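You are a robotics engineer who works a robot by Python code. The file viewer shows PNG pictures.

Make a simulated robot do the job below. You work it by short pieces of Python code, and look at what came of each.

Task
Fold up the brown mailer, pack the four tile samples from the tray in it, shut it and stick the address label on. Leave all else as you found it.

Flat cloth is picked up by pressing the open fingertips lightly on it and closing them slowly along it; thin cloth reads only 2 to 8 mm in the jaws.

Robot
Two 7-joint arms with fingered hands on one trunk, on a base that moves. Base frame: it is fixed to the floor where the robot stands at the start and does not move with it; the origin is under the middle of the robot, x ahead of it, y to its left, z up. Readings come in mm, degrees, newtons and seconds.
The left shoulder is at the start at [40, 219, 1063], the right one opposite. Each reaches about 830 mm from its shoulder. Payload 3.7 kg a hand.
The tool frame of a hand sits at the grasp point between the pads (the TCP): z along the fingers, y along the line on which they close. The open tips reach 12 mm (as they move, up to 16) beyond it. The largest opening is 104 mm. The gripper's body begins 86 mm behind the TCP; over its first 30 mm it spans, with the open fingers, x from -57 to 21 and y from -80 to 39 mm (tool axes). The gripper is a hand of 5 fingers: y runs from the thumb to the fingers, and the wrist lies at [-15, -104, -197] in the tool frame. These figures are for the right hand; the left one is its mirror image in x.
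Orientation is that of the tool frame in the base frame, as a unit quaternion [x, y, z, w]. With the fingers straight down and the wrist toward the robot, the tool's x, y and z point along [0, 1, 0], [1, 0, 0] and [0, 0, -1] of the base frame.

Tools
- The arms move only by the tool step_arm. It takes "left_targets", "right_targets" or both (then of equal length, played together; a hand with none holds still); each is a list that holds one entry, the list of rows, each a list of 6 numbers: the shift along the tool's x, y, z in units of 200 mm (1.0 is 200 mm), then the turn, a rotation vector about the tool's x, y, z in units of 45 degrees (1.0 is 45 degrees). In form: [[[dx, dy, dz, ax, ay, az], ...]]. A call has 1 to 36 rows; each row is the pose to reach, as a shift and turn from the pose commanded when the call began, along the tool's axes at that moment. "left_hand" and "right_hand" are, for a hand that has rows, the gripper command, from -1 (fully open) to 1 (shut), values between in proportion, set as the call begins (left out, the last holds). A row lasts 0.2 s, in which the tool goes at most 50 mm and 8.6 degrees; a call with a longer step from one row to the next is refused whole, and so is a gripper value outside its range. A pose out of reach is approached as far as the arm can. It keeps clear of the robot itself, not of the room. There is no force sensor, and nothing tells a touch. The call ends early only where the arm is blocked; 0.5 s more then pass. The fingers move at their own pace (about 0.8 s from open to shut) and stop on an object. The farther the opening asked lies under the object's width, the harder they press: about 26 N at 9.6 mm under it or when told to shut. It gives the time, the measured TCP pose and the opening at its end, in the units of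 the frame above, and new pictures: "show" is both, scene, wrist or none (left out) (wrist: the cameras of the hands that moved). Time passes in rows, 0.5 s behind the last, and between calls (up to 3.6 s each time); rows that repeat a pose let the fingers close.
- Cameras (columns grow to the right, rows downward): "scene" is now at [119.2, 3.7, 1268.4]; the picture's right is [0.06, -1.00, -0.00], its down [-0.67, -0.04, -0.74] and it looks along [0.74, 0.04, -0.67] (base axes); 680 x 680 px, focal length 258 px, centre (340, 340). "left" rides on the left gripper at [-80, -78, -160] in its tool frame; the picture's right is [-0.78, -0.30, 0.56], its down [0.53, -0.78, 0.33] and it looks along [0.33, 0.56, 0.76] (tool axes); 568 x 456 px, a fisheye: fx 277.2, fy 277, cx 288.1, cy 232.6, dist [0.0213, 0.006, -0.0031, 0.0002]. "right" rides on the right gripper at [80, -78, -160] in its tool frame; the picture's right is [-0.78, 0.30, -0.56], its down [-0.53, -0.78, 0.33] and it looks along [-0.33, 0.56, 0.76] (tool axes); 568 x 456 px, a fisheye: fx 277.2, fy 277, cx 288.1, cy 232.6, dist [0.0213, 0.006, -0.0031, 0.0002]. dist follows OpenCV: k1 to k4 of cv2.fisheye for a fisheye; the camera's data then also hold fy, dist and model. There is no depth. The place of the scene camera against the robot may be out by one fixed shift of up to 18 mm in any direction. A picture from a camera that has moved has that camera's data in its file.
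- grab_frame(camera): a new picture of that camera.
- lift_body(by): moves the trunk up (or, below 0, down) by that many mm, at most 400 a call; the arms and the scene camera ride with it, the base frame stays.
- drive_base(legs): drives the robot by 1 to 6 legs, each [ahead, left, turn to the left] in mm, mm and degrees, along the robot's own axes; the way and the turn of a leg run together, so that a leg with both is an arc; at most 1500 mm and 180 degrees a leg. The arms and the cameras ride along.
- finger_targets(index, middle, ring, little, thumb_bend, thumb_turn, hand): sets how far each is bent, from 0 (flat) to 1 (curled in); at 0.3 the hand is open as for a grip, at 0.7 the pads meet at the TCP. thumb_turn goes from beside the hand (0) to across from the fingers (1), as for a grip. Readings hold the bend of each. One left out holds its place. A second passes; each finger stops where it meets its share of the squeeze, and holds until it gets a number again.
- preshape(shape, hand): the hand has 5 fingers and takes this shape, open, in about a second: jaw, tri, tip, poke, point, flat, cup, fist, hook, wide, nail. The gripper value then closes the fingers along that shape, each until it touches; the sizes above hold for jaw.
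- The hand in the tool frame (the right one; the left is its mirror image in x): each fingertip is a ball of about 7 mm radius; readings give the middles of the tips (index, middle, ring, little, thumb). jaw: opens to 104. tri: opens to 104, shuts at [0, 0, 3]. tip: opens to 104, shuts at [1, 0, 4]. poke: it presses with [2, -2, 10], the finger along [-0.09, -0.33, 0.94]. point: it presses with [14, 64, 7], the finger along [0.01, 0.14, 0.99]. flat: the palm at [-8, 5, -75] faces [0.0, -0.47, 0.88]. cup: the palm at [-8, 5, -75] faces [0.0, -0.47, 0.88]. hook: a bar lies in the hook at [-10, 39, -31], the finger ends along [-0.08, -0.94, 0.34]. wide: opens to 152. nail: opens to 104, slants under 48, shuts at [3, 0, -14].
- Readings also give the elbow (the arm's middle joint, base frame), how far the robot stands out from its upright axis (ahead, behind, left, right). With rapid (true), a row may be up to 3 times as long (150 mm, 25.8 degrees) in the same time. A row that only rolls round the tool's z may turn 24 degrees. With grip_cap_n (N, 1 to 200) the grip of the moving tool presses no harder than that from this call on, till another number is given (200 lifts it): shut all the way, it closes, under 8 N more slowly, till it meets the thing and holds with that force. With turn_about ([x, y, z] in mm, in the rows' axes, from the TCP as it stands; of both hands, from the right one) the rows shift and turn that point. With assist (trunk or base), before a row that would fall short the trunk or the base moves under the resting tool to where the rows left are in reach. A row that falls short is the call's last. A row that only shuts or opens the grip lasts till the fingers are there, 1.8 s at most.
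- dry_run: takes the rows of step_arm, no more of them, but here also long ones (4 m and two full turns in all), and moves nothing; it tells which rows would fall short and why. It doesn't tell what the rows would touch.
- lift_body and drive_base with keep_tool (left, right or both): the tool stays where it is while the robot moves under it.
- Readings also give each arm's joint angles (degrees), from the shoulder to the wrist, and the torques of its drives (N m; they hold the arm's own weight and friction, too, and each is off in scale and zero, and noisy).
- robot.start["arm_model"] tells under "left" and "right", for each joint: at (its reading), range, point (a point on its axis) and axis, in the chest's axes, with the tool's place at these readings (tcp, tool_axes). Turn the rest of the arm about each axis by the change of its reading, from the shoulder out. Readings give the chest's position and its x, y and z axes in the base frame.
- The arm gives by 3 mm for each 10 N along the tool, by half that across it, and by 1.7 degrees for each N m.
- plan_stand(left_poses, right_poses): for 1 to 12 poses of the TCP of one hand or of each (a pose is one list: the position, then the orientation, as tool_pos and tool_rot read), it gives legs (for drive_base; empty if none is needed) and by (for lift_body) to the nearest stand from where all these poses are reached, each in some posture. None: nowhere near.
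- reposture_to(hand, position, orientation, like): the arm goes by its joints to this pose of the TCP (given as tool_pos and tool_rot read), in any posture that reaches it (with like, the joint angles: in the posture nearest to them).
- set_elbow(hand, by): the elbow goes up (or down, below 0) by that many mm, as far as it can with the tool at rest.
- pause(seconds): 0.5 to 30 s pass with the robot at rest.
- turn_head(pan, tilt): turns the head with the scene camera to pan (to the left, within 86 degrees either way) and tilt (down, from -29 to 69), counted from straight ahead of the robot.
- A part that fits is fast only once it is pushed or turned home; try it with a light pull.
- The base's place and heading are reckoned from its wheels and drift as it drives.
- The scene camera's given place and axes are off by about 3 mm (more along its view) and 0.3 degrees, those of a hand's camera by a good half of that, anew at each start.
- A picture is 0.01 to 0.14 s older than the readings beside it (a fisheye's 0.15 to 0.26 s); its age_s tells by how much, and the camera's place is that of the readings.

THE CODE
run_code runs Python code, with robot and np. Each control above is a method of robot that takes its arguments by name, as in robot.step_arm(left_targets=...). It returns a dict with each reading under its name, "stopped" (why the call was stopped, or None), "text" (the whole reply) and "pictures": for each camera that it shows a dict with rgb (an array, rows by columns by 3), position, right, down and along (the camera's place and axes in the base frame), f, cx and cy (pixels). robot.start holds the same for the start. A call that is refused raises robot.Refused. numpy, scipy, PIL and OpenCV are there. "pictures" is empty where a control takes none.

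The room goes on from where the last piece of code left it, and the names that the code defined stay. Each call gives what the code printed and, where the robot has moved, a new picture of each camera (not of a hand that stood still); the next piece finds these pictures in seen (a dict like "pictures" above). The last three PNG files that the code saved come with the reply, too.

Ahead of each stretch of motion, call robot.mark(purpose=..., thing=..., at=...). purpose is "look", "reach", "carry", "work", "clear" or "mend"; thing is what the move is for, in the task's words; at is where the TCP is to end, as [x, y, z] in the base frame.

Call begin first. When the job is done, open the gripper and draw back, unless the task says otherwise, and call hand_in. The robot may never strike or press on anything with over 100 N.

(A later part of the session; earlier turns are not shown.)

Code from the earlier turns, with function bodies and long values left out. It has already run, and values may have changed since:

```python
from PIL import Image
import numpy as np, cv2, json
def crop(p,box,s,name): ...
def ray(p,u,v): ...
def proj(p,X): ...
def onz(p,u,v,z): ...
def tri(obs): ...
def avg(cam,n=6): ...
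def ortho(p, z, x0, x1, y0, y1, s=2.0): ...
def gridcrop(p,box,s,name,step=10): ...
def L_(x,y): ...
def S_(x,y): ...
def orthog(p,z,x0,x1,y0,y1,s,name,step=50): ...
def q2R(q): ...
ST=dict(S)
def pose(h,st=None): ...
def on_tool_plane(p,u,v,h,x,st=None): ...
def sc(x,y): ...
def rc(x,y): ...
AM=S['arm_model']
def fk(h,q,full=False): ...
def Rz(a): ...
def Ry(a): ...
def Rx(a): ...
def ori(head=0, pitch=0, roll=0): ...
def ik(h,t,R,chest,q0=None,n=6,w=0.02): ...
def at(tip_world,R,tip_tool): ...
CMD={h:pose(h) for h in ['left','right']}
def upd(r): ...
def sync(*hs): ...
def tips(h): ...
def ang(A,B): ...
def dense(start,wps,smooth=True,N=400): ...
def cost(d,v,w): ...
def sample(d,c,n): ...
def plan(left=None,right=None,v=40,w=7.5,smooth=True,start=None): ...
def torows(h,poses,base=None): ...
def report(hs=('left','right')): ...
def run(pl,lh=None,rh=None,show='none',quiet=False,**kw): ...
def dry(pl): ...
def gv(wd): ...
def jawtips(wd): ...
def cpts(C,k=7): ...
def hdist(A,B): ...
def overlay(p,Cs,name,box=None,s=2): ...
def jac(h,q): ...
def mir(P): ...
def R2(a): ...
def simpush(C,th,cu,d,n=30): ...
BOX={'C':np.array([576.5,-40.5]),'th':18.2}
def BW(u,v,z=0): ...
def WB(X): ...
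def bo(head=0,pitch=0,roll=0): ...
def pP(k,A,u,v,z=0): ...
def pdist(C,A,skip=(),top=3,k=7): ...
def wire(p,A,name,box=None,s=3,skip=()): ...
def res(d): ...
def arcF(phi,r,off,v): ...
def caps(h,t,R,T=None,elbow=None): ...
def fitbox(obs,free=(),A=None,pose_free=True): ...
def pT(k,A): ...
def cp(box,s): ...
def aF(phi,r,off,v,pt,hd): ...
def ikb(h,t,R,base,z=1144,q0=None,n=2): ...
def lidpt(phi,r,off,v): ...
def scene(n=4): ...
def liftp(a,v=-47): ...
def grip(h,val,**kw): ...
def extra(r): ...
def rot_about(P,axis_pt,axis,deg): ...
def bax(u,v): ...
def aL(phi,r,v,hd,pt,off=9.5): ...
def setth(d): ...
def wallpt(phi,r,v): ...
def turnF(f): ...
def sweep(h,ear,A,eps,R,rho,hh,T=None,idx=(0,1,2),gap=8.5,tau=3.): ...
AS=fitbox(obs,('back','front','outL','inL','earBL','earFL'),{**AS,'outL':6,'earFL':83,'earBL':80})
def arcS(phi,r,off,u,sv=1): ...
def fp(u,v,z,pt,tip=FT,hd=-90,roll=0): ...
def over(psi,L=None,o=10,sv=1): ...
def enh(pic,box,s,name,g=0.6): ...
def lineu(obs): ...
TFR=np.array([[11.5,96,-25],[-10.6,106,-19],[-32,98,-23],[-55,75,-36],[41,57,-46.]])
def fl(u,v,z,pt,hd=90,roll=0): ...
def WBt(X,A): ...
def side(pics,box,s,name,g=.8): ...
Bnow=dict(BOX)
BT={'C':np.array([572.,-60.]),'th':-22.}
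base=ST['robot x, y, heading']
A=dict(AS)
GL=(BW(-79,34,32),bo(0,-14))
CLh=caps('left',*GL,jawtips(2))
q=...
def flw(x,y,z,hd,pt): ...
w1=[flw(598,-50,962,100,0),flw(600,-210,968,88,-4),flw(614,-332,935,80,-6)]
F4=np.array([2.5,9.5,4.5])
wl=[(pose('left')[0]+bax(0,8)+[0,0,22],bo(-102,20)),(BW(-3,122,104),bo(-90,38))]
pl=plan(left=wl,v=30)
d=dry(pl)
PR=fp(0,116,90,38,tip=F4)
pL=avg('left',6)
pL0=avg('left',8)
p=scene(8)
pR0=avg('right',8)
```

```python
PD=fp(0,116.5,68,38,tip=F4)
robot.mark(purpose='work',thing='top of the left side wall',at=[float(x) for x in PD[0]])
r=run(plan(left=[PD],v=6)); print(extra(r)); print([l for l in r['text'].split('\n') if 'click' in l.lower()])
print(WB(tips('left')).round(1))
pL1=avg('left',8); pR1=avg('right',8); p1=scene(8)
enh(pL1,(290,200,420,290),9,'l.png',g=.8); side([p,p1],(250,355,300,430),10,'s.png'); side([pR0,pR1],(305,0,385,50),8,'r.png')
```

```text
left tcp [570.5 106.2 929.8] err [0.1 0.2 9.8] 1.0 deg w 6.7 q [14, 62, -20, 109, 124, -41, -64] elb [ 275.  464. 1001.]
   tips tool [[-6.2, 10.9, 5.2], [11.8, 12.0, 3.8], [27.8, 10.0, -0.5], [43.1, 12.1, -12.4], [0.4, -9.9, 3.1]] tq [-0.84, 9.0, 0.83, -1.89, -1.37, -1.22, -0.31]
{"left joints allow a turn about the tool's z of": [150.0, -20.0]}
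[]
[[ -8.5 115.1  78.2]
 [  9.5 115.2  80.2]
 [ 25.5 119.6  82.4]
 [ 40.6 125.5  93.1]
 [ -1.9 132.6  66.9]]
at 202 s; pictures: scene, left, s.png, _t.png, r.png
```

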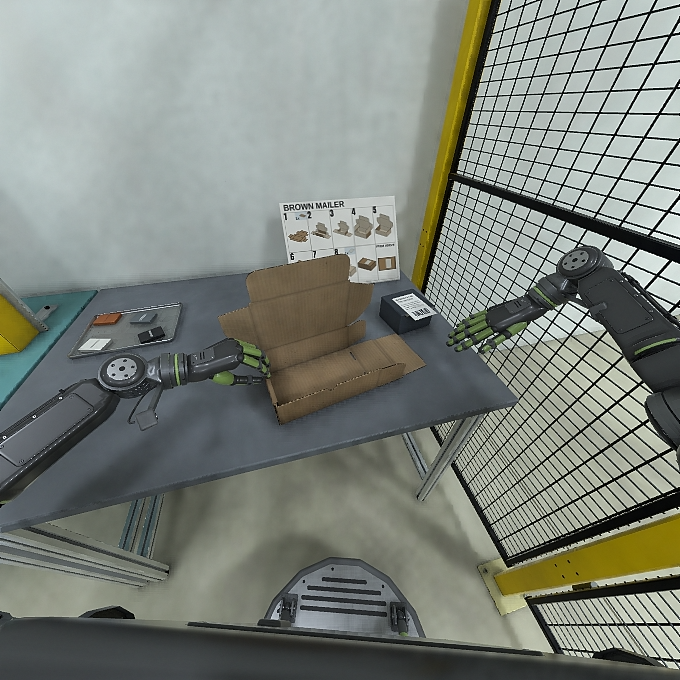

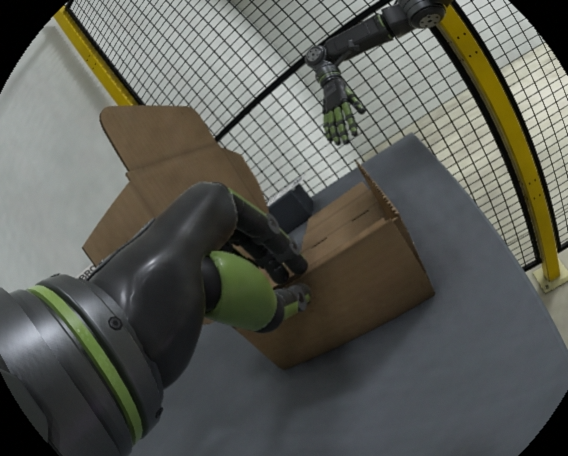

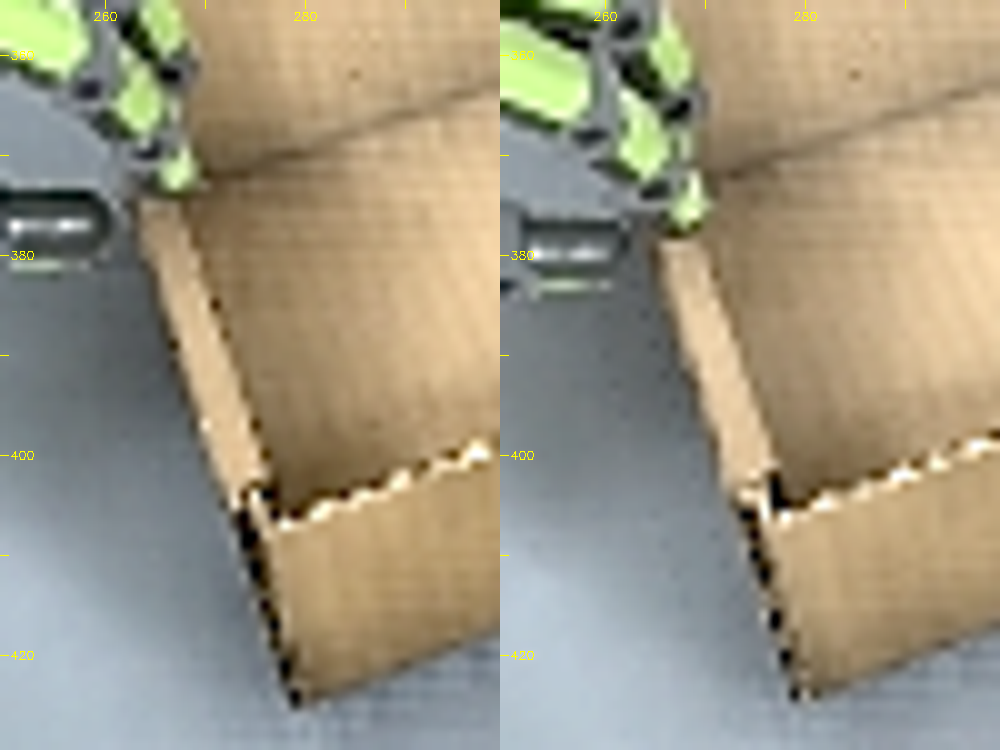

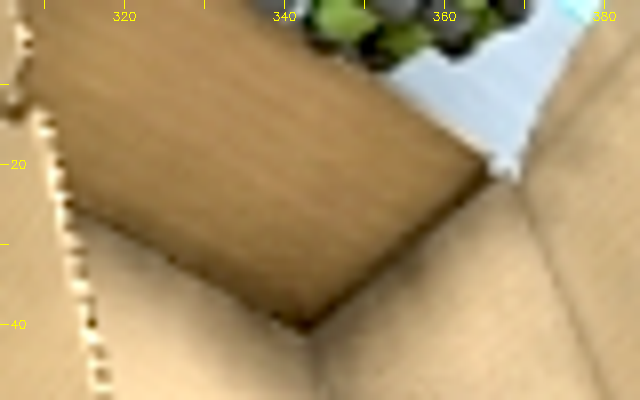

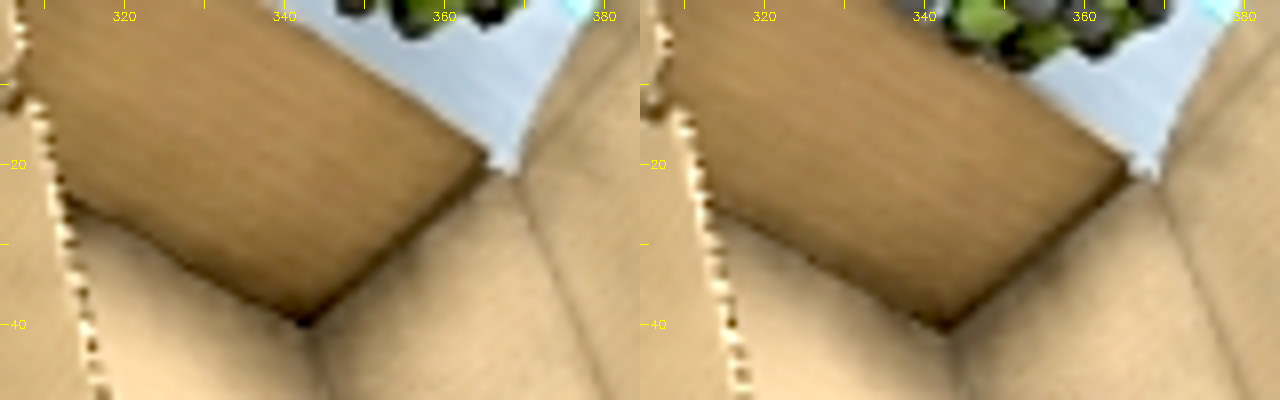

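```python
t,R=pose('left')
wl=[(t+[0,0,22],R),(BW(-50,90,118),bo(-50,20)),(BW(-85,34,100),bo(0,3))]
pl=plan(left=wl,v=40); d=dry(pl); assert 'every row' in d['text']
robot.mark(purpose='reach',thing='front wall of the mailer',at=[float(x) for x in BW(-81,34,34)])
r=run(pl)
pL=avg('left',6); pR2=avg('right',8); p=scene(6)
Image.fromarray(pL['rgb']).resize((1136,912),Image.BICUBIC).save('l.png')
gridcrop(p,(205,240,455,440),4.5,'s.png')
ims=[]
for q in (pR0,pR1,pR2): enh(q,(305,0,375,50),6,'r.png',.8); ims.append(np.array(Image.open('r.png')))
Image.fromarray(np.concatenate(ims,1)).save('r.png')
```

```text
16 rows; every row is in reach
left fingertips at the last pose, as now bent (base frame): [[531.0, -9.0, 950.0], [527.0, 7.0, 951.0], [520.0, 23.0, 955.0], [517.0, 37.0, 967.0], [509.0, -10.0, 951.0]]
left tcp [519.7  -7.  954. ] err [ 0.2  0.2 -0.3] 0.2 deg w 6.7 q [88, 24, -87, 124, 55, -115, 119] elb [ 481.  256. 1132.]
   tips tool [[-5.8, 9.7, 3.0], [10.9, 10.2, 3.4], [27.8, 10.0, -0.5], [43.1, 12.1, -12.4], [0.4, -9.9, 3.1]] tq [10.64, 1.27, 6.12, -1.1, -0.62, -0.74, -0.09]
at 206 s; pictures: scene, left, l.png, s.png, r.png
```

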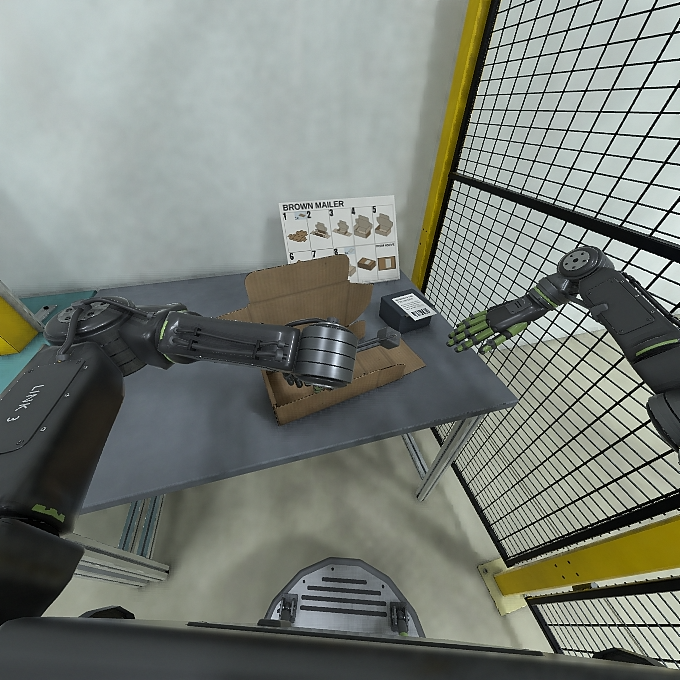

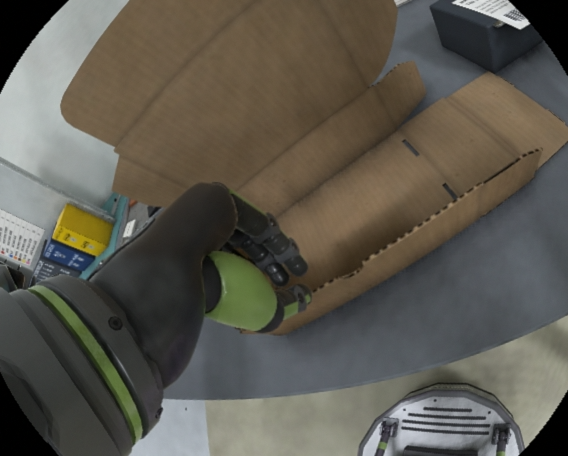

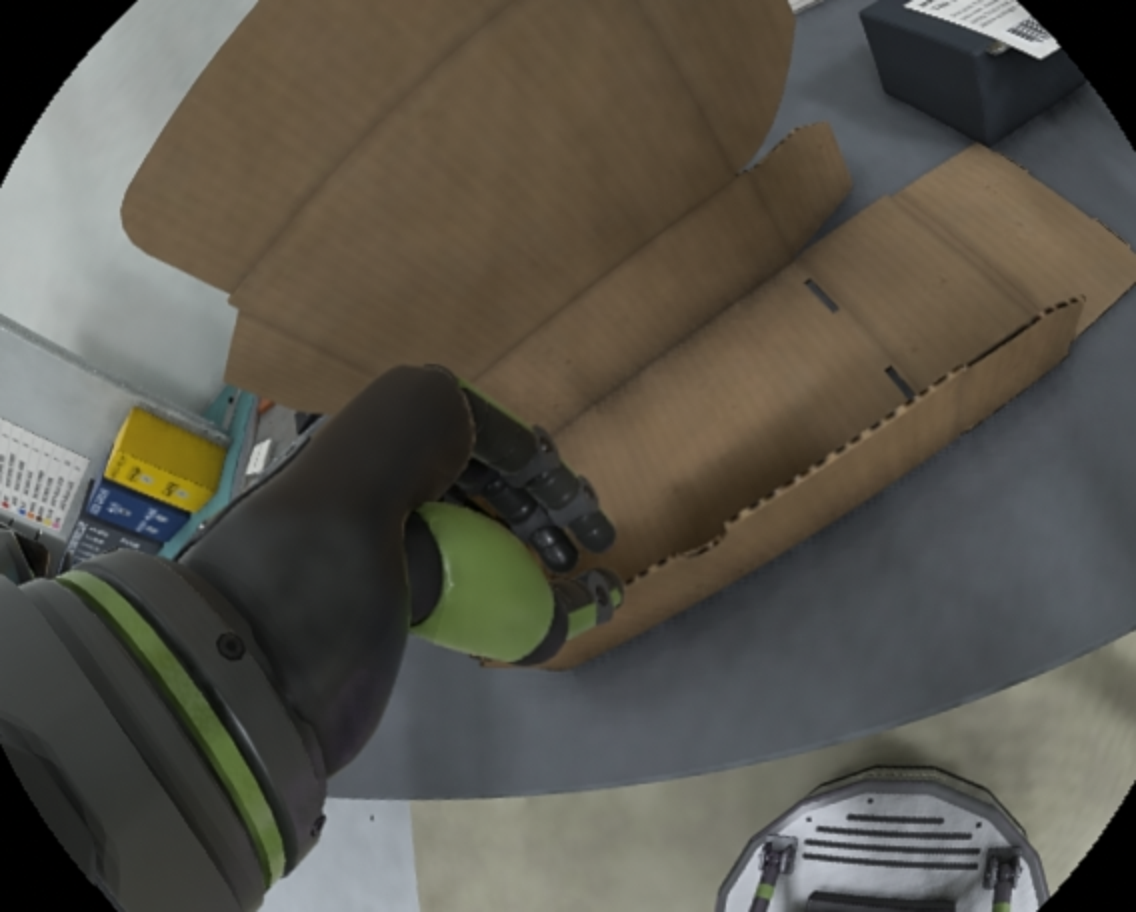

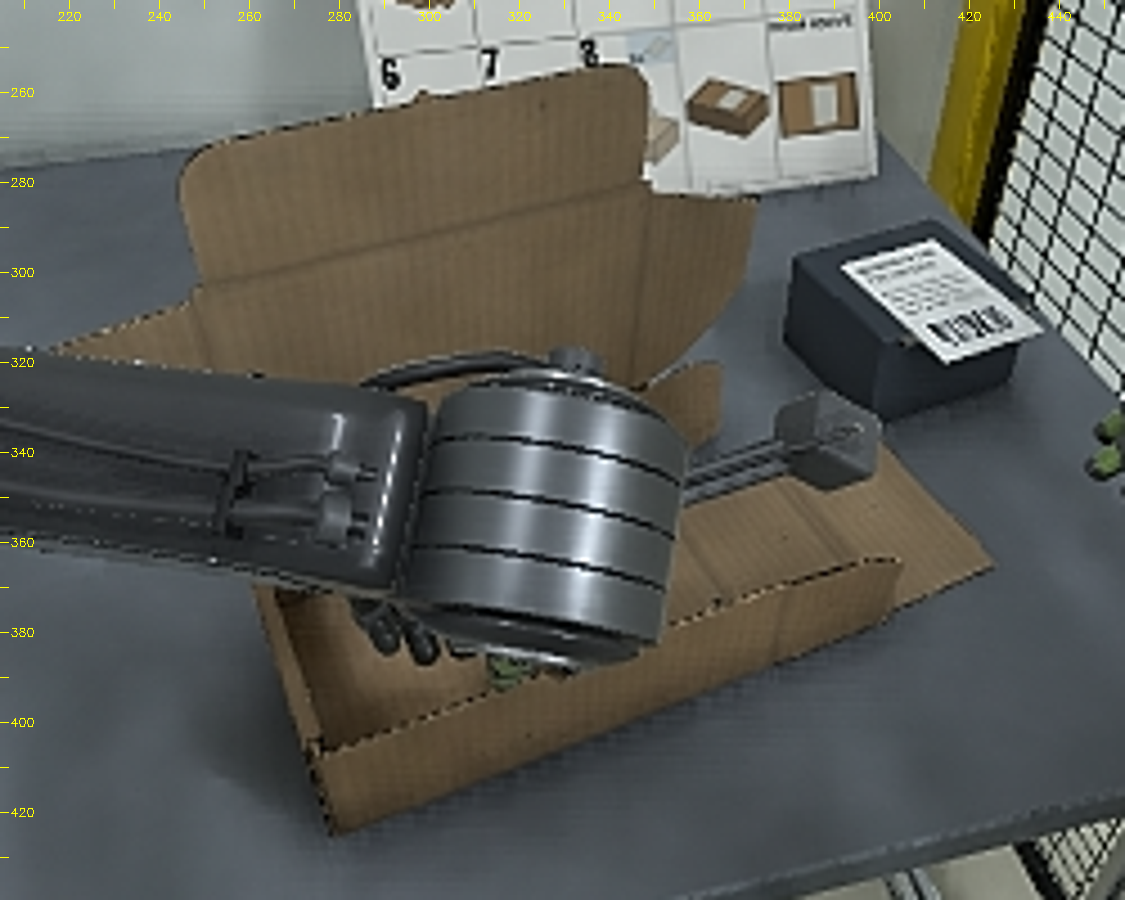

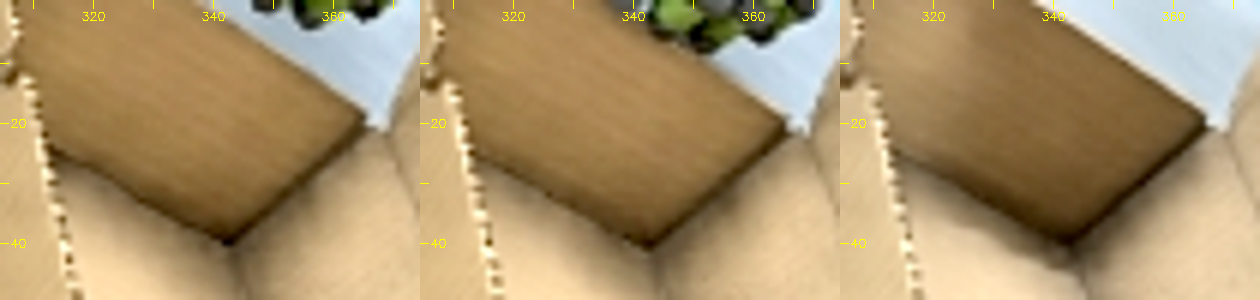

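```python
def linev(obs):
    A=[];b=[]
    for pic,x,y in obs:
        o,d=ray(pic,x,y); o=WB(o); d=np.r_[d[:2]@R2(BOX['th']),d[2]]
        n=np.array([d[2],-d[0]]); n/=np.linalg.norm(n); A.append(n); b.append(n@o[[0,2]])
    A=np.array(A);b=np.array(b); x=np.linalg.lstsq(A,b,rcond=None)[0]; return x.round(1),(A@x-b).round(1)
c=cp((205,240),4.5); c2=cp((0,0),2)
print(linev([(p,*c(445,702)),(p,*c(690,615)),(pL,*c2(780,490)),(pL,*c2(640,577)),(pL,*c2(900,410))]))
print(AM['left']['range'])
G0=(BW(-80.5,34,36),bo(0,0))
Bnow=dict(BOX)
def inbox(P,B):
    # pose P held in frame Bnow, when the box lies at B
    Q=Rz(B['th']-Bnow['th']); return (np.r_[B['C'],0]+Q@(P[0]-np.r_[Bnow['C'],0]),Q@P[1])
mids=[{'C':Bnow['C']+[-14,4],'th':Bnow['th']-3},{'C':np.array([580.,-30]),'th':-3.},BT]
path=[inbox(G0,B) for B in mids]
pl=plan(left=[G0]+path,v=30); d=dry(pl)
q=np.array(ST['left_joint angles'])
for t,R in [G0]+path:
    q,e,mg,el,wr=ikb('left',t,R,base,q0=q,n=1); print(t.round(),q.round(),round(e,1),el.round(),wr.round())
```

```text
(array([-96.9,  95.6]), array([ 0.2, -0.2,  0.2, -0.5,  0.3]))
[[-66.0, 170.0], [-23.0, 147.0], [-147.0, 147.0], [2.0, 144.0], [-164.0, 164.0], [-115.0, 115.0], [-172.0, 172.0]]
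9 rows; every row is in reach
left fingertips at the last pose, as now bent (base frame): [[515.0, -7.0, 887.0], [522.0, 8.0, 886.0], [529.0, 24.0, 890.0], [536.0, 37.0, 902.0], [500.0, 6.0, 887.0]]
[524.  -6. 890.] [ 100.   21. -111.  119.   59.  -93.  129.] 0.0 [ 480.  246. 1188.] [ 420.  -23. 1088.]
[510.   3. 890.] [  99.   23. -111.  124.   57.  -93.  128.] 0.0 [ 479.  258. 1186.] [ 406.   -9. 1088.]
[501.   8. 890.] [  92.   32. -105.  130.   47.  -90.  109.] 0.0 [ 469.  307. 1149.] [ 398.   29. 1088.]
[510.   2. 890.] [ 81.  40. -93. 130.  42. -81.  82.] 0.0 [ 449.  346. 1103.] [ 419.   55. 1088.]
at 206 s; pictures: scene
```

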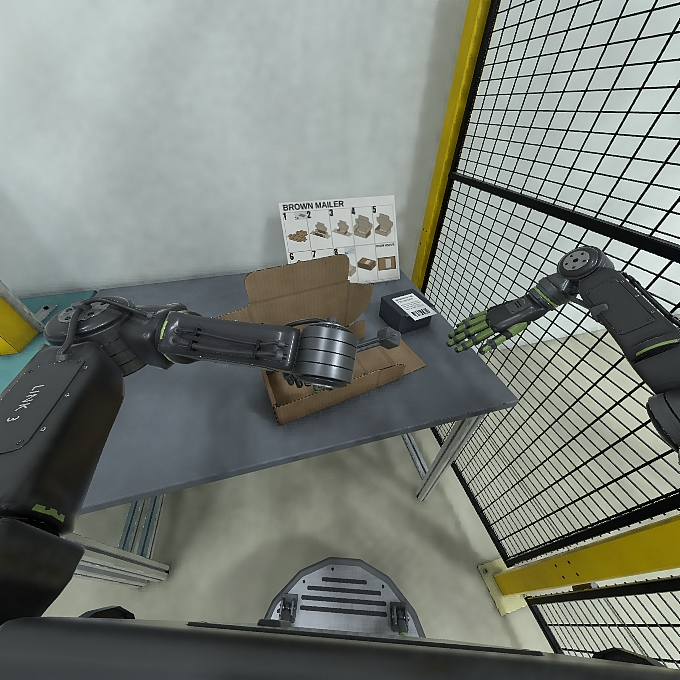

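```python
r=run(plan(left=[(BW(-84,34,88),bo(0,2)),G0],v=18),lh=gv(28))
r=grip('left',1,grip_cap_n=22)
print(WB(tips('left')).round(1))
assert ST['left_gripper_width']<6
robot.mark(purpose='carry',thing='brown mailer',at=[float(x) for x in path[-1][0]])
r=run(plan(left=path,v=22,w=5))
BOX.update(BT)
pL=avg('left',6); pR=avg('right',6); p=scene(6)
Image.fromarray(pL['rgb']).resize((1136,912),Image.BICUBIC).save('l.png')
wire(p,AS,'s.png',box=(230,250,490,470),s=4)
Image.fromarray(pR['rgb']).resize((1136,912),Image.BICUBIC).save('r.png')
```

```text
left tcp [523.   -5.9 889.4] err [-0.8 -0.1 -0.9] 0.4 deg w 30.2 q [90, 24, -101, 121, 54, -102, 124] elb [ 484.  259. 1142.]
   tips tool [[-6.0, 21.0, 3.3], [11.1, 21.6, 4.0], [28.2, 21.7, 0.1], [41.9, 22.7, -11.7], [0.3, -21.9, 2.9]] tq [10.95, 0.4, 6.21, -1.28, -0.61, -0.9, -0.06]
left width 1.3 [[-5.8, 5.9, 4.4], [11.3, 5.5, 4.2], [27.8, 4.2, 0.8], [43.3, 5.9, -12.6], [-0.1, -11.8, 3.0]] None
[[-75.6  28.3  31. ]
 [-76.   45.4  31.3]
 [-77.3  61.9  34.8]
 [-75.6  77.3  48.3]
 [-93.3  34.   32.4]]
left tcp [510.5   3.  890.2] err [ 0.4  1.3 -0.1] 0.4 deg w 0.0 q [95, 39, -108, 131, 45, -74, 90] elb [ 457.  336. 1162.]
   tips tool [[-5.7, 6.7, 4.1], [11.1, 1.7, 3.3], [26.9, -1.6, -2.1], [42.9, 0.5, -12.9], [-3.3, -7.7, 3.3]] tq [10.03, 0.95, 6.02, -0.71, -0.69, -0.23, -0.18]
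at 211 s; pictures: scene, left, l.png, s.png, r.png
```

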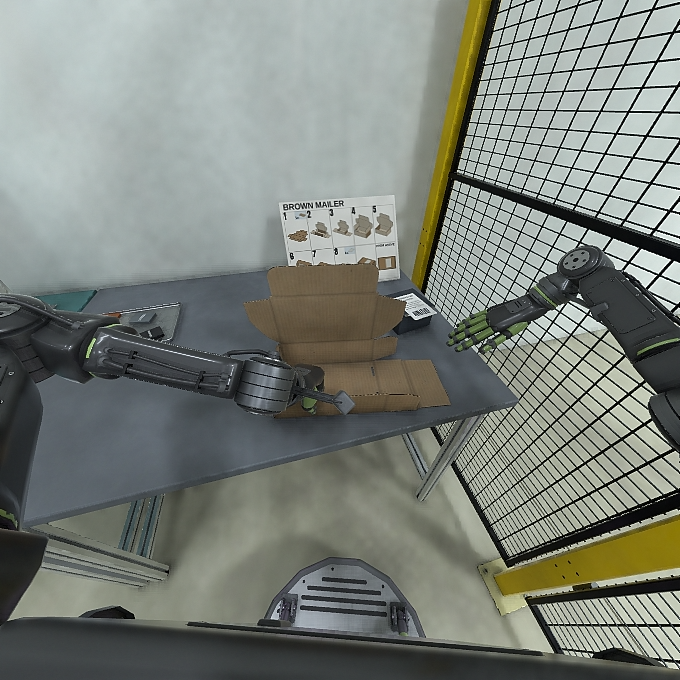

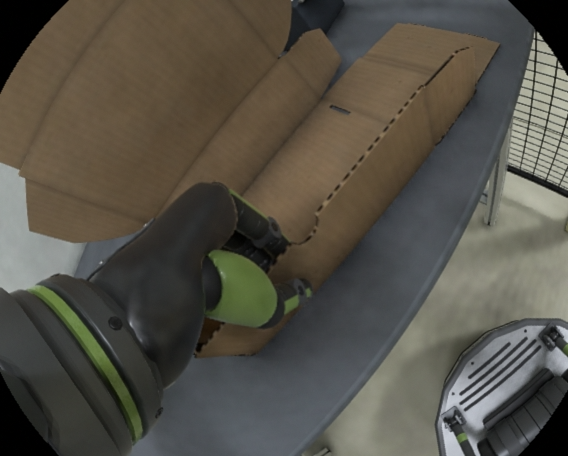

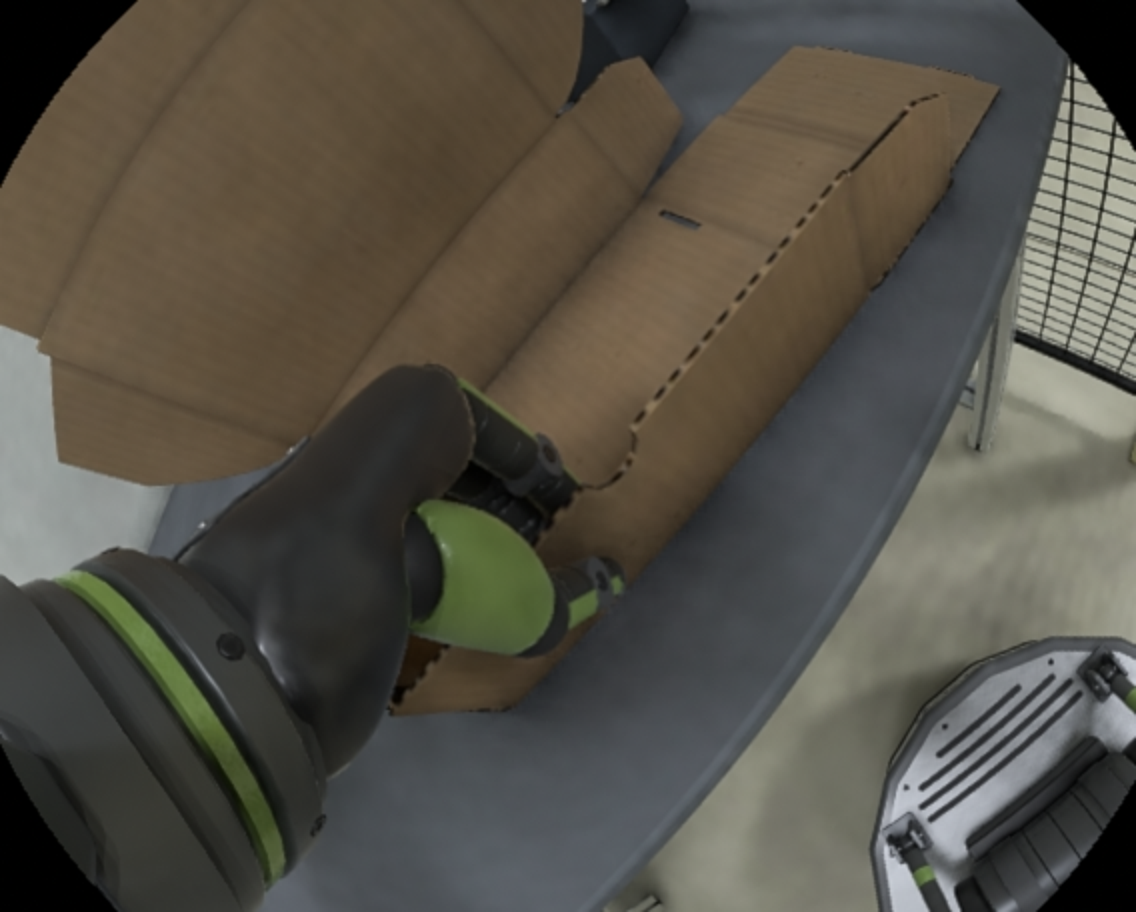

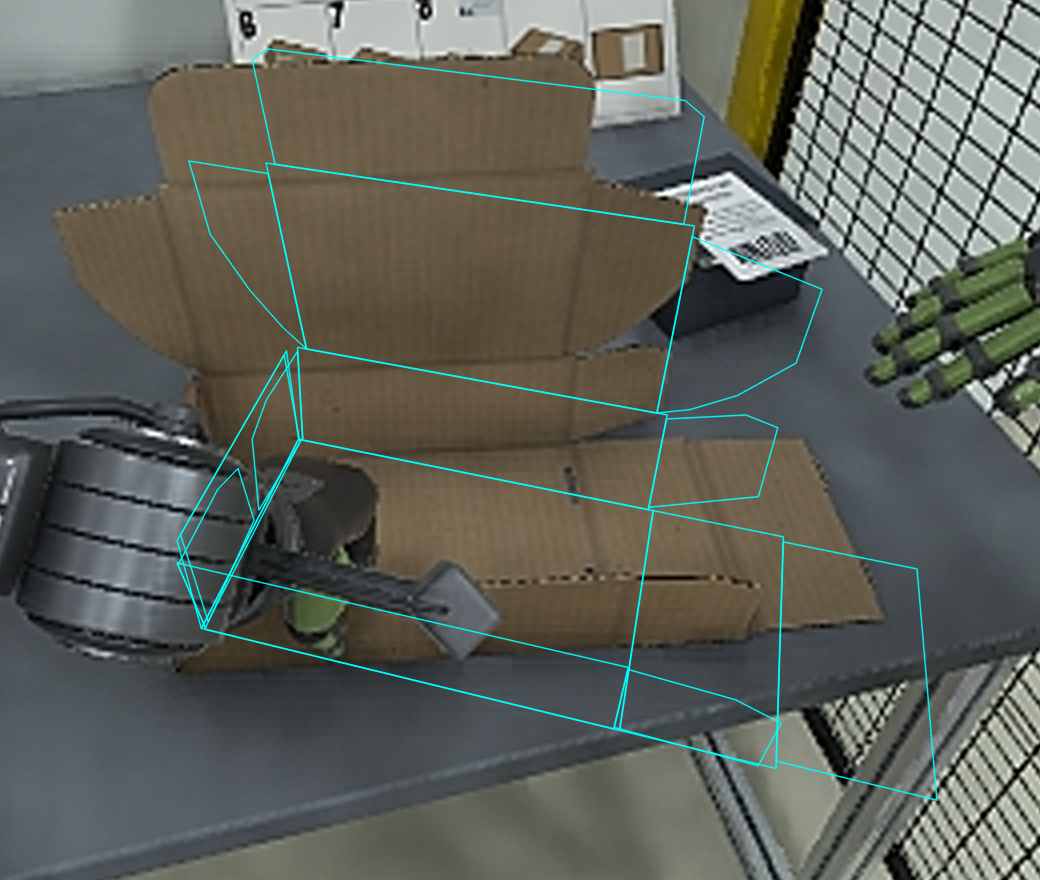

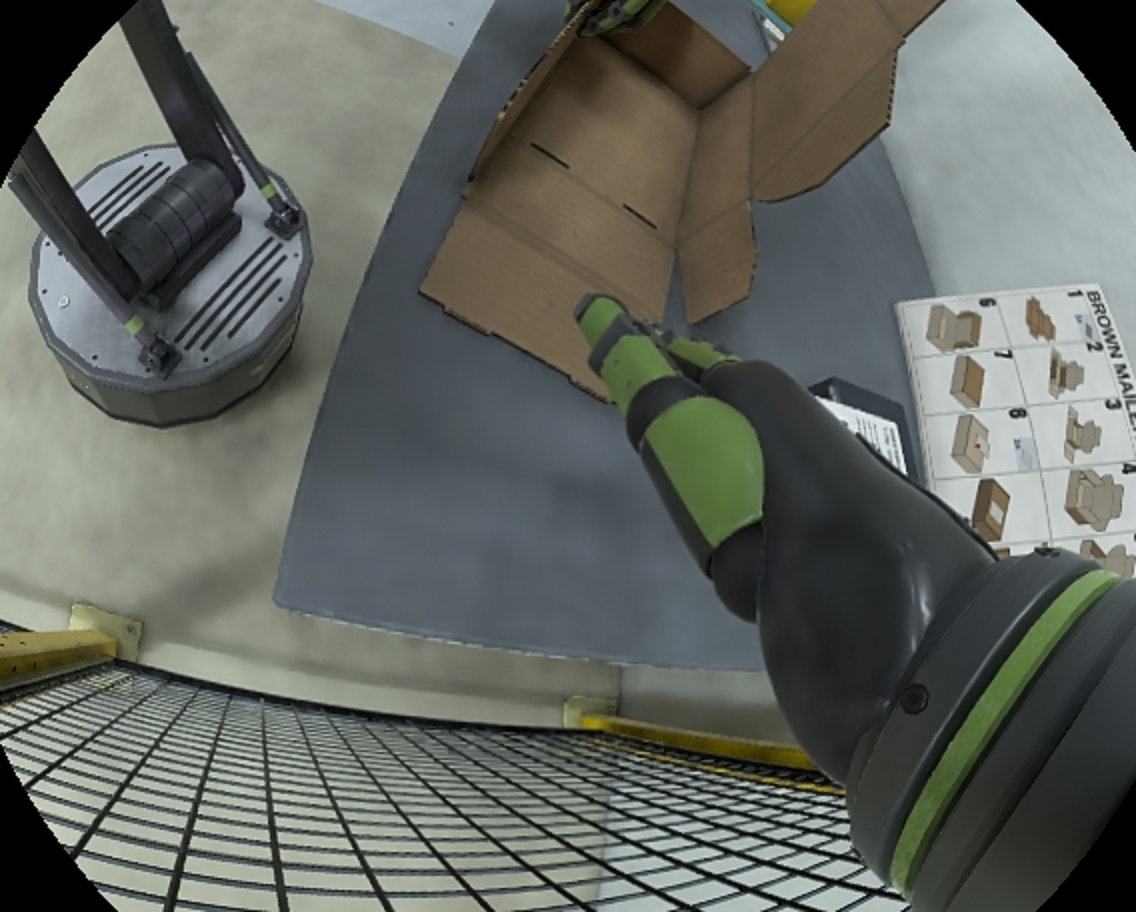

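```python
c=cp((230,250),4); c2=cp((0,0),2)
obs=[(p,c(882,619),'inR',(-72,-272)),(p,c(804,440),'inR',(72,-272)),(p,c(572,485),'base',(40,-113.5)),(p,c(180,672),'base',(-77,119.5,-1.2)),
     (pL,c2(680,219),'base',(40,-113.5)),(pL,c2(1000,88),'inR',(-72,-272)),(pL,c2(797,46),'inR',(72,-272)),(pR,c2(550,155),'base',(-40,-113.5)),(pR,c2(640,216),'base',(40,-113.5)),(pR,c2(419,291),'inR',(-72,-272))]
A1=fitbox(obs,[],AS)
t,R=CMD['left']; dth=-22-BOX['th']; print(dth)
G1=(t,Rz(dth)@R)
pl=plan(left=[G1],w=5); d=dry(pl); assert 'every row' in d['text']
robot.mark(purpose='carry',thing='brown mailer',at=[float(x) for x in t])
r=run(pl)
pL=avg('left',6); pR=avg('right',6); p=scene(6)
Image.fromarray(pL['rgb']).resize((1136,912),Image.BICUBIC).save('l.png')
gridcrop(p,(230,250,490,470),4,'s.png')
Image.fromarray(pR['rgb']).resize((1136,912),Image.BICUBIC).save('r.png')
```

```text
C [587.4 -38. ] th -2.7 {'back': 82.6, 'lid': 15.9, 'front': 83.2, 'earBR': -24.7, 'earBL': 90, 'earFR': -1.3, 'earFL': 90, 'wingR': 0.3, 'wingL': -21.1, 'tuck': 0.8, 'tilt': 0, 'outL': 90, 'inL': 178} res [ 0.8  1.  -0.7 -0.4  0.6  0.8  1.2  1.3 -0.3 -0.4  1.6 -1.2 -3.2 -0.5
  1.1  1.   0.6  1.3 -0.8 -2.8]
-19.27377739168458
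4 rows; every row is in reach
left fingertips at the last pose, as now bent (base frame): [[510.0, -7.0, 886.0], [518.0, 9.0, 887.0], [525.0, 23.0, 892.0], [538.0, 33.0, 902.0], [502.0, 4.0, 887.0]]
left tcp [510.5   2.8 890.5] err [0.4 1.1 0.2] 0.1 deg w 0.0 q [97, 45, -110, 129, 49, -56, 69] elb [ 441.  368. 1167.]
   tips tool [[-6.3, 5.6, 4.1], [11.1, 1.7, 3.3], [27.1, -1.9, -0.9], [42.9, 0.5, -12.9], [-0.6, -8.2, 3.4]] tq [9.86, 1.06, 6.42, -1.12, -0.38, -0.04, -0.11]
at 213 s; pictures: scene, left, l.png, s.png, r.png
```

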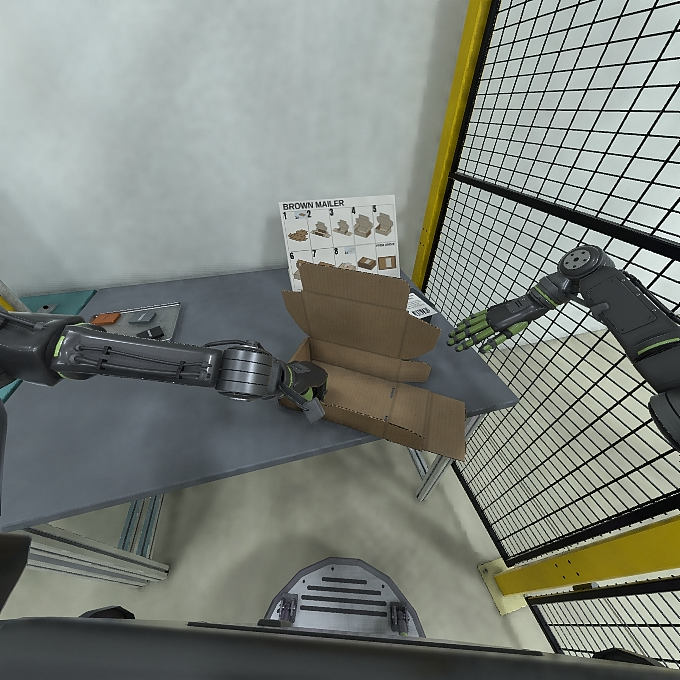

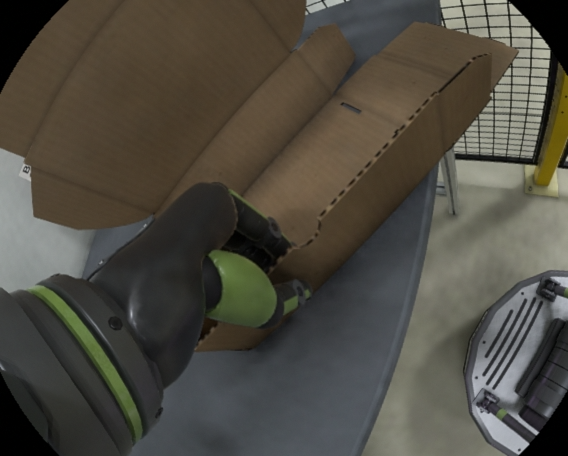

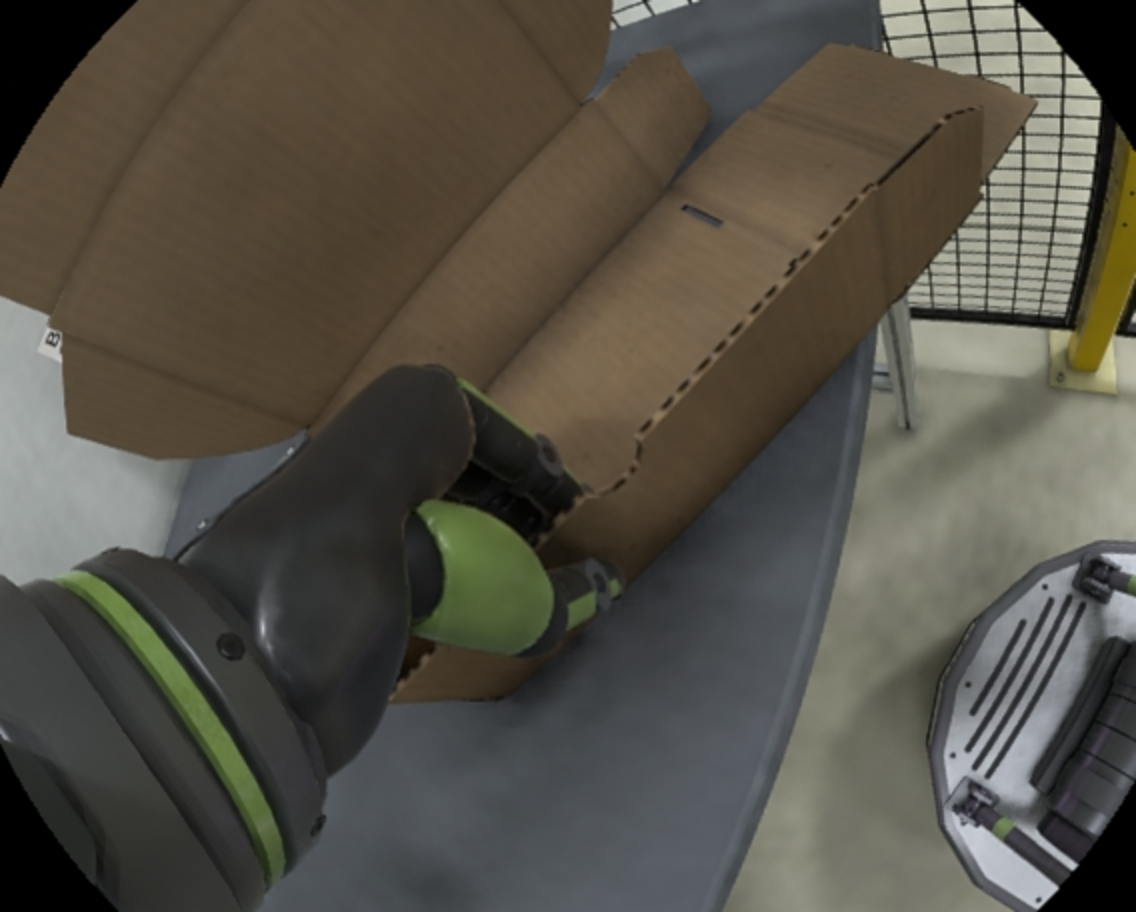

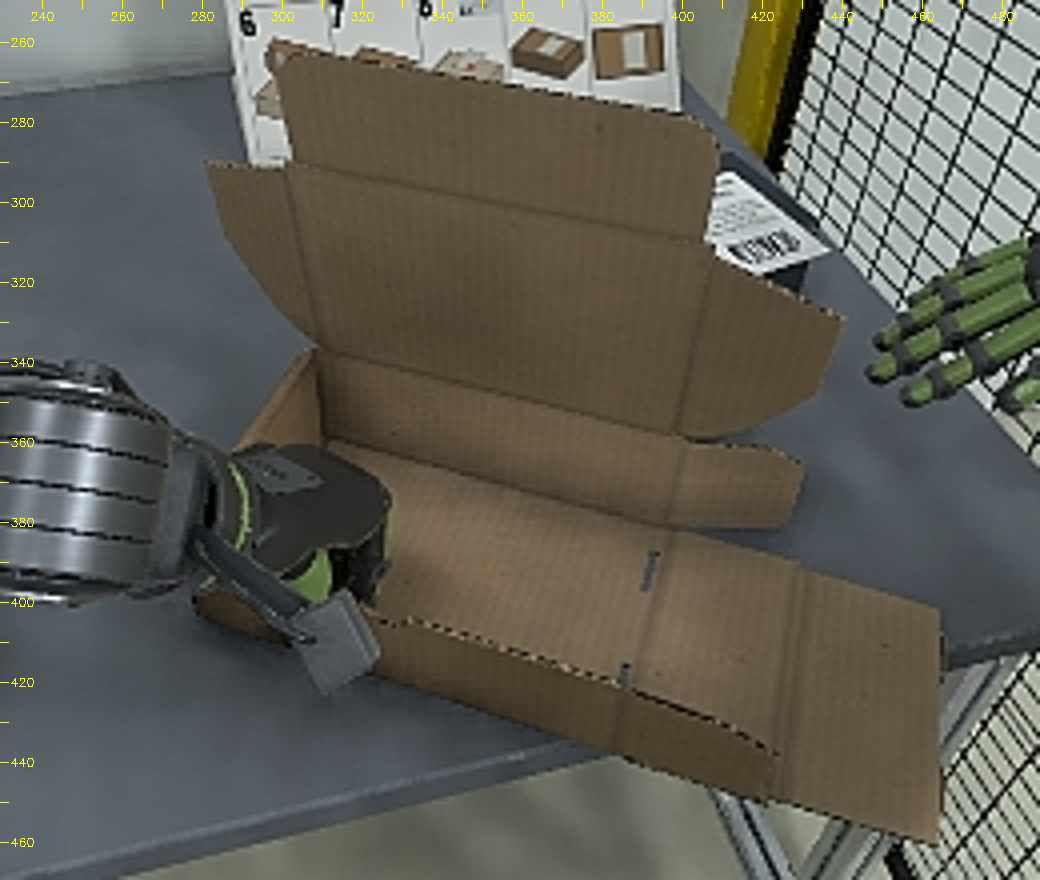

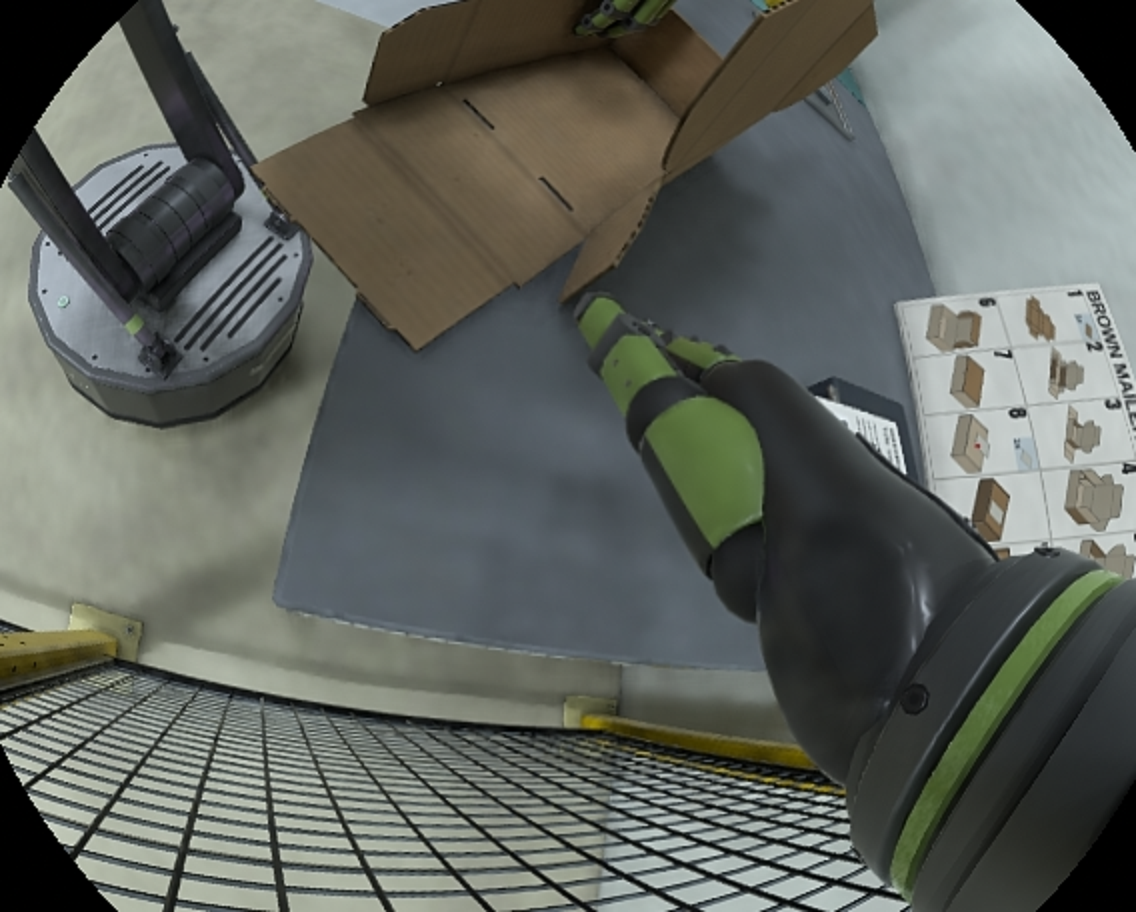

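```python
c=cp((230,250),4); c2=cp((0,0),2)
BOX.update(BT)
obs=[(p,c(937,842),'inR',(-72,-272)),(p,c(939,608),'inR',(72,-272)),(p,c(650,571),'base',(40,-113.5)),(p,c(193,614),'base',(-77,119.5,-1.2)),
     (pL,c2(702,215),'base',(40,-113.5)),(pL,c2(1037,100),'inR',(-72,-272)),(pL,c2(830,44),'inR',(72,-272)),(pR,c2(479,114),'base',(-40,-113.5)),(pR,c2(556,194),'base',(40,-113.5)),(pR,c2(252,168),'inR',(-72,-272)),(pR,c2(416,349),'inR',(72,-272)),
     (p,c(786,527),'earBR',(78,-188)),(pL,c2(710,118),'earBR',(78,-188)),(pR,c2(562,302),'earBR',(78,-188)),(p,c(684,436),'back',(151,-113)),(pL,c2(590,101),'back',(151,-113)),
     (p,c(708,244),'lid',(299,-107)),(p,c(290,166),'lid',(299,107)),(p,c(843,318),'wingR',(271,-174)),(pR,c2(365,104),'earFR',(-78,-188)),(pL,c2(982,197),'earFR',(-78,-188)),(pL,c2(877,188),'front',(-147,-115)),(p,c(627,686),'front',(-147,-115))]
A1=fitbox(obs,['front','back','lid','earBR','earFR','wingR'],AS); AS.update(A1)
wire(p,AS,'s.png',box=(230,250,490,470),s=4)
print(WB(tips('left')).round(1))
t,R=CMD['left']; GL=(t+[0,0,-12],bo(3,0))
CLh=caps('left',t,GL[1])
q=np.array(ST['right_joint angles']); W=[]
for eps,hd,pt,rho,hh,gap in [(AS['earBR'],108,-6,52,27,22),(AS['earBR'],104,-6,52,27,9),(-5,97,-4,52,27,8.5),(20,90,-4,50,27,8.5),(55,80,-4,48,27,8.5),(90,68,-4,46,27,8.5),(125,55,-4,45,27,8.5),(150,47,-4,44,27,8.5),(172,41,-4,44,27,8.5)]:
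    R=bo(hd,pt,0); (t,R),A2=sweep('right','earBR',AS,eps,R,rho,hh,T=TFR,gap=gap); W.append((t,R))
    q,e,mg,el,wr=ikb('right',t,R,base,q0=q,n=1)
    C=caps('right',t,R,TFR,elbow=el)
    print(round(eps),WB(t+R@TFR[1]).round(),q.round(),round(e,1),wr.round(),el.round(),hdist(C,CLh),pdist(C,A2,top=4))
print(WB(tips('right')).round())
```

```text
C [565.6 -64.9] th -25.4 {'back': 90.5, 'lid': 6.2, 'front': 82.5, 'earBR': -19.9, 'earBL': 90, 'earFR': -2.4, 'earFL': 90, 'wingR': 2.2, 'wingL': -21.1, 'tuck': 0.8, 'tilt': 0, 'outL': 90, 'inL': 178} res [ 1.1 -0.8 -0.8 -2.4  0.5 -0.3  2.9  2.7 -1.4  0.1  0.  -0.3 -4.  -0.4
 -0.9 -0.  -1.3 -0.3 -2.1 -4.2 -1.7 -0.5 -0.6 -1.6 -2.1 -3.6 -3.6  1.4
 -1.   1.2 -1.6  0.4  0.5 -0.3 -1.1 -0.3  0.7  0.1 -2.9 -0.4 -1.9  0.6
 -1.2  1.6  0.3  1. ]
[[-75.1  29.9  32.1]
 [-74.2  47.7  32.9]
 [-73.3  64.   37.1]
 [-66.7  78.6  49.1]
 [-86.9  39.1  32.8]]
-20 [ 132. -141.   20.] [ 74.  38. -71.  56. 105. -83. -78.] 0.0 [ 604. -438. 1074.] [ 311. -449. 1079.] (233.7, 'f0', 'p0') [(8.4, 'earBR', 'th'), (38.9, 'outR', 'f0'), (46.9, 'back', 'f0'), (50.0, 'inR', 'th')]
-20 [ 121. -146.   20.] [ 71.  43. -70.  66. 104. -80. -71.] 0.0 [ 579. -437. 1074.] [ 287. -469. 1075.] (229.3, 'f0', 'p0') [(-3.0, 'earBR', 'p0'), (29.7, 'outR', 'f0'), (43.4, 'back', 'f0'), (45.1, 'inR', 'th')]
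-5 [ 110. -154.   20.] [ 66.  50. -65.  77. 102. -75. -61.] 0.0 [ 540. -440. 1067.] [ 251. -491. 1063.] (225.8, 'f0', 'p0') [(-1.5, 'earBR', 'f0'), (22.4, 'outR', 'f0'), (36.4, 'inR', 'f0'), (41.9, 'back', 'f1')]
20 [  89. -155.   20.] [ 61.  56. -63.  91.  98. -69. -48.] 0.0 [ 498. -423. 1067.] [ 217. -508. 1060.] (213.0, 'f0', 'p0') [(-1.5, 'earBR', 'f0'), (16.2, 'outR', 'f1'), (33.3, 'back', 'f1'), (33.9, 'inR', 'f0')]
55 [  64. -145.   20.] [ 57.  61. -62. 106.  89. -62. -27.] 0.0 [ 450. -386. 1067.] [ 189. -519. 1061.] (187.8, 'f0', 'p0') [(-1.5, 'earBR', 'f0'), (12.8, 'outR', 'f1'), (23.6, 'back', 'f1'), (25.5, 'base', 'f1')]
90 [  41. -124.   24.] [ 57.  62. -66. 120.  73. -59.   2.] 0.0 [ 407. -331. 1070.] [ 184. -521. 1063.] (152.9, 'cam', 'cam') [(-1.5, 'earBR', 'f1'), (16.1, 'outR', 'f1'), (16.7, 'base', 'f1'), (21.9, 'back', 'f2')]
125 [ 33. -96.  26.] [ 62.  56. -74. 128.  57. -65.  33.] 0.0 [ 385. -267. 1073.] [ 218. -508. 1061.] (82.2, 'cam', 'cam') [(-1.5, 'earBR', 'f1'), (18.6, 'base', 'f1'), (21.6, 'back', 'f2'), (23.3, 'outR', 'f2')]
150 [ 42. -73.  25.] [ 68.  49. -81. 127.  50. -70.  49.] 0.0 [ 390. -226. 1072.] [ 257. -487. 1064.] (33.8, 'cam', 'cam') [(-1.5, 'earBR', 'f1'), (16.1, 'back', 'f2'), (17.3, 'base', 'f1'), (27.8, 'earFR', 'thenar')]
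172 [ 53. -55.  23.] [ 72.  42. -85. 125.  46. -73.  60.] 0.0 [ 401. -194. 1070.] [ 289. -466. 1069.] (-2.6, 'cam', 'cam') [(-1.5, 'earBR', 'f2'), (6.6, 'back', 'f2'), (15.5, 'base', 'f1'), (24.1, 'lid', 'f3')]
[[ 141. -238.   86.]
 [ 158. -221.   82.]
 [ 180. -223.   88.]
 [ 209. -238.  102.]
 [ 120. -279.  114.]]
at 213 s; pictures: s.png
```

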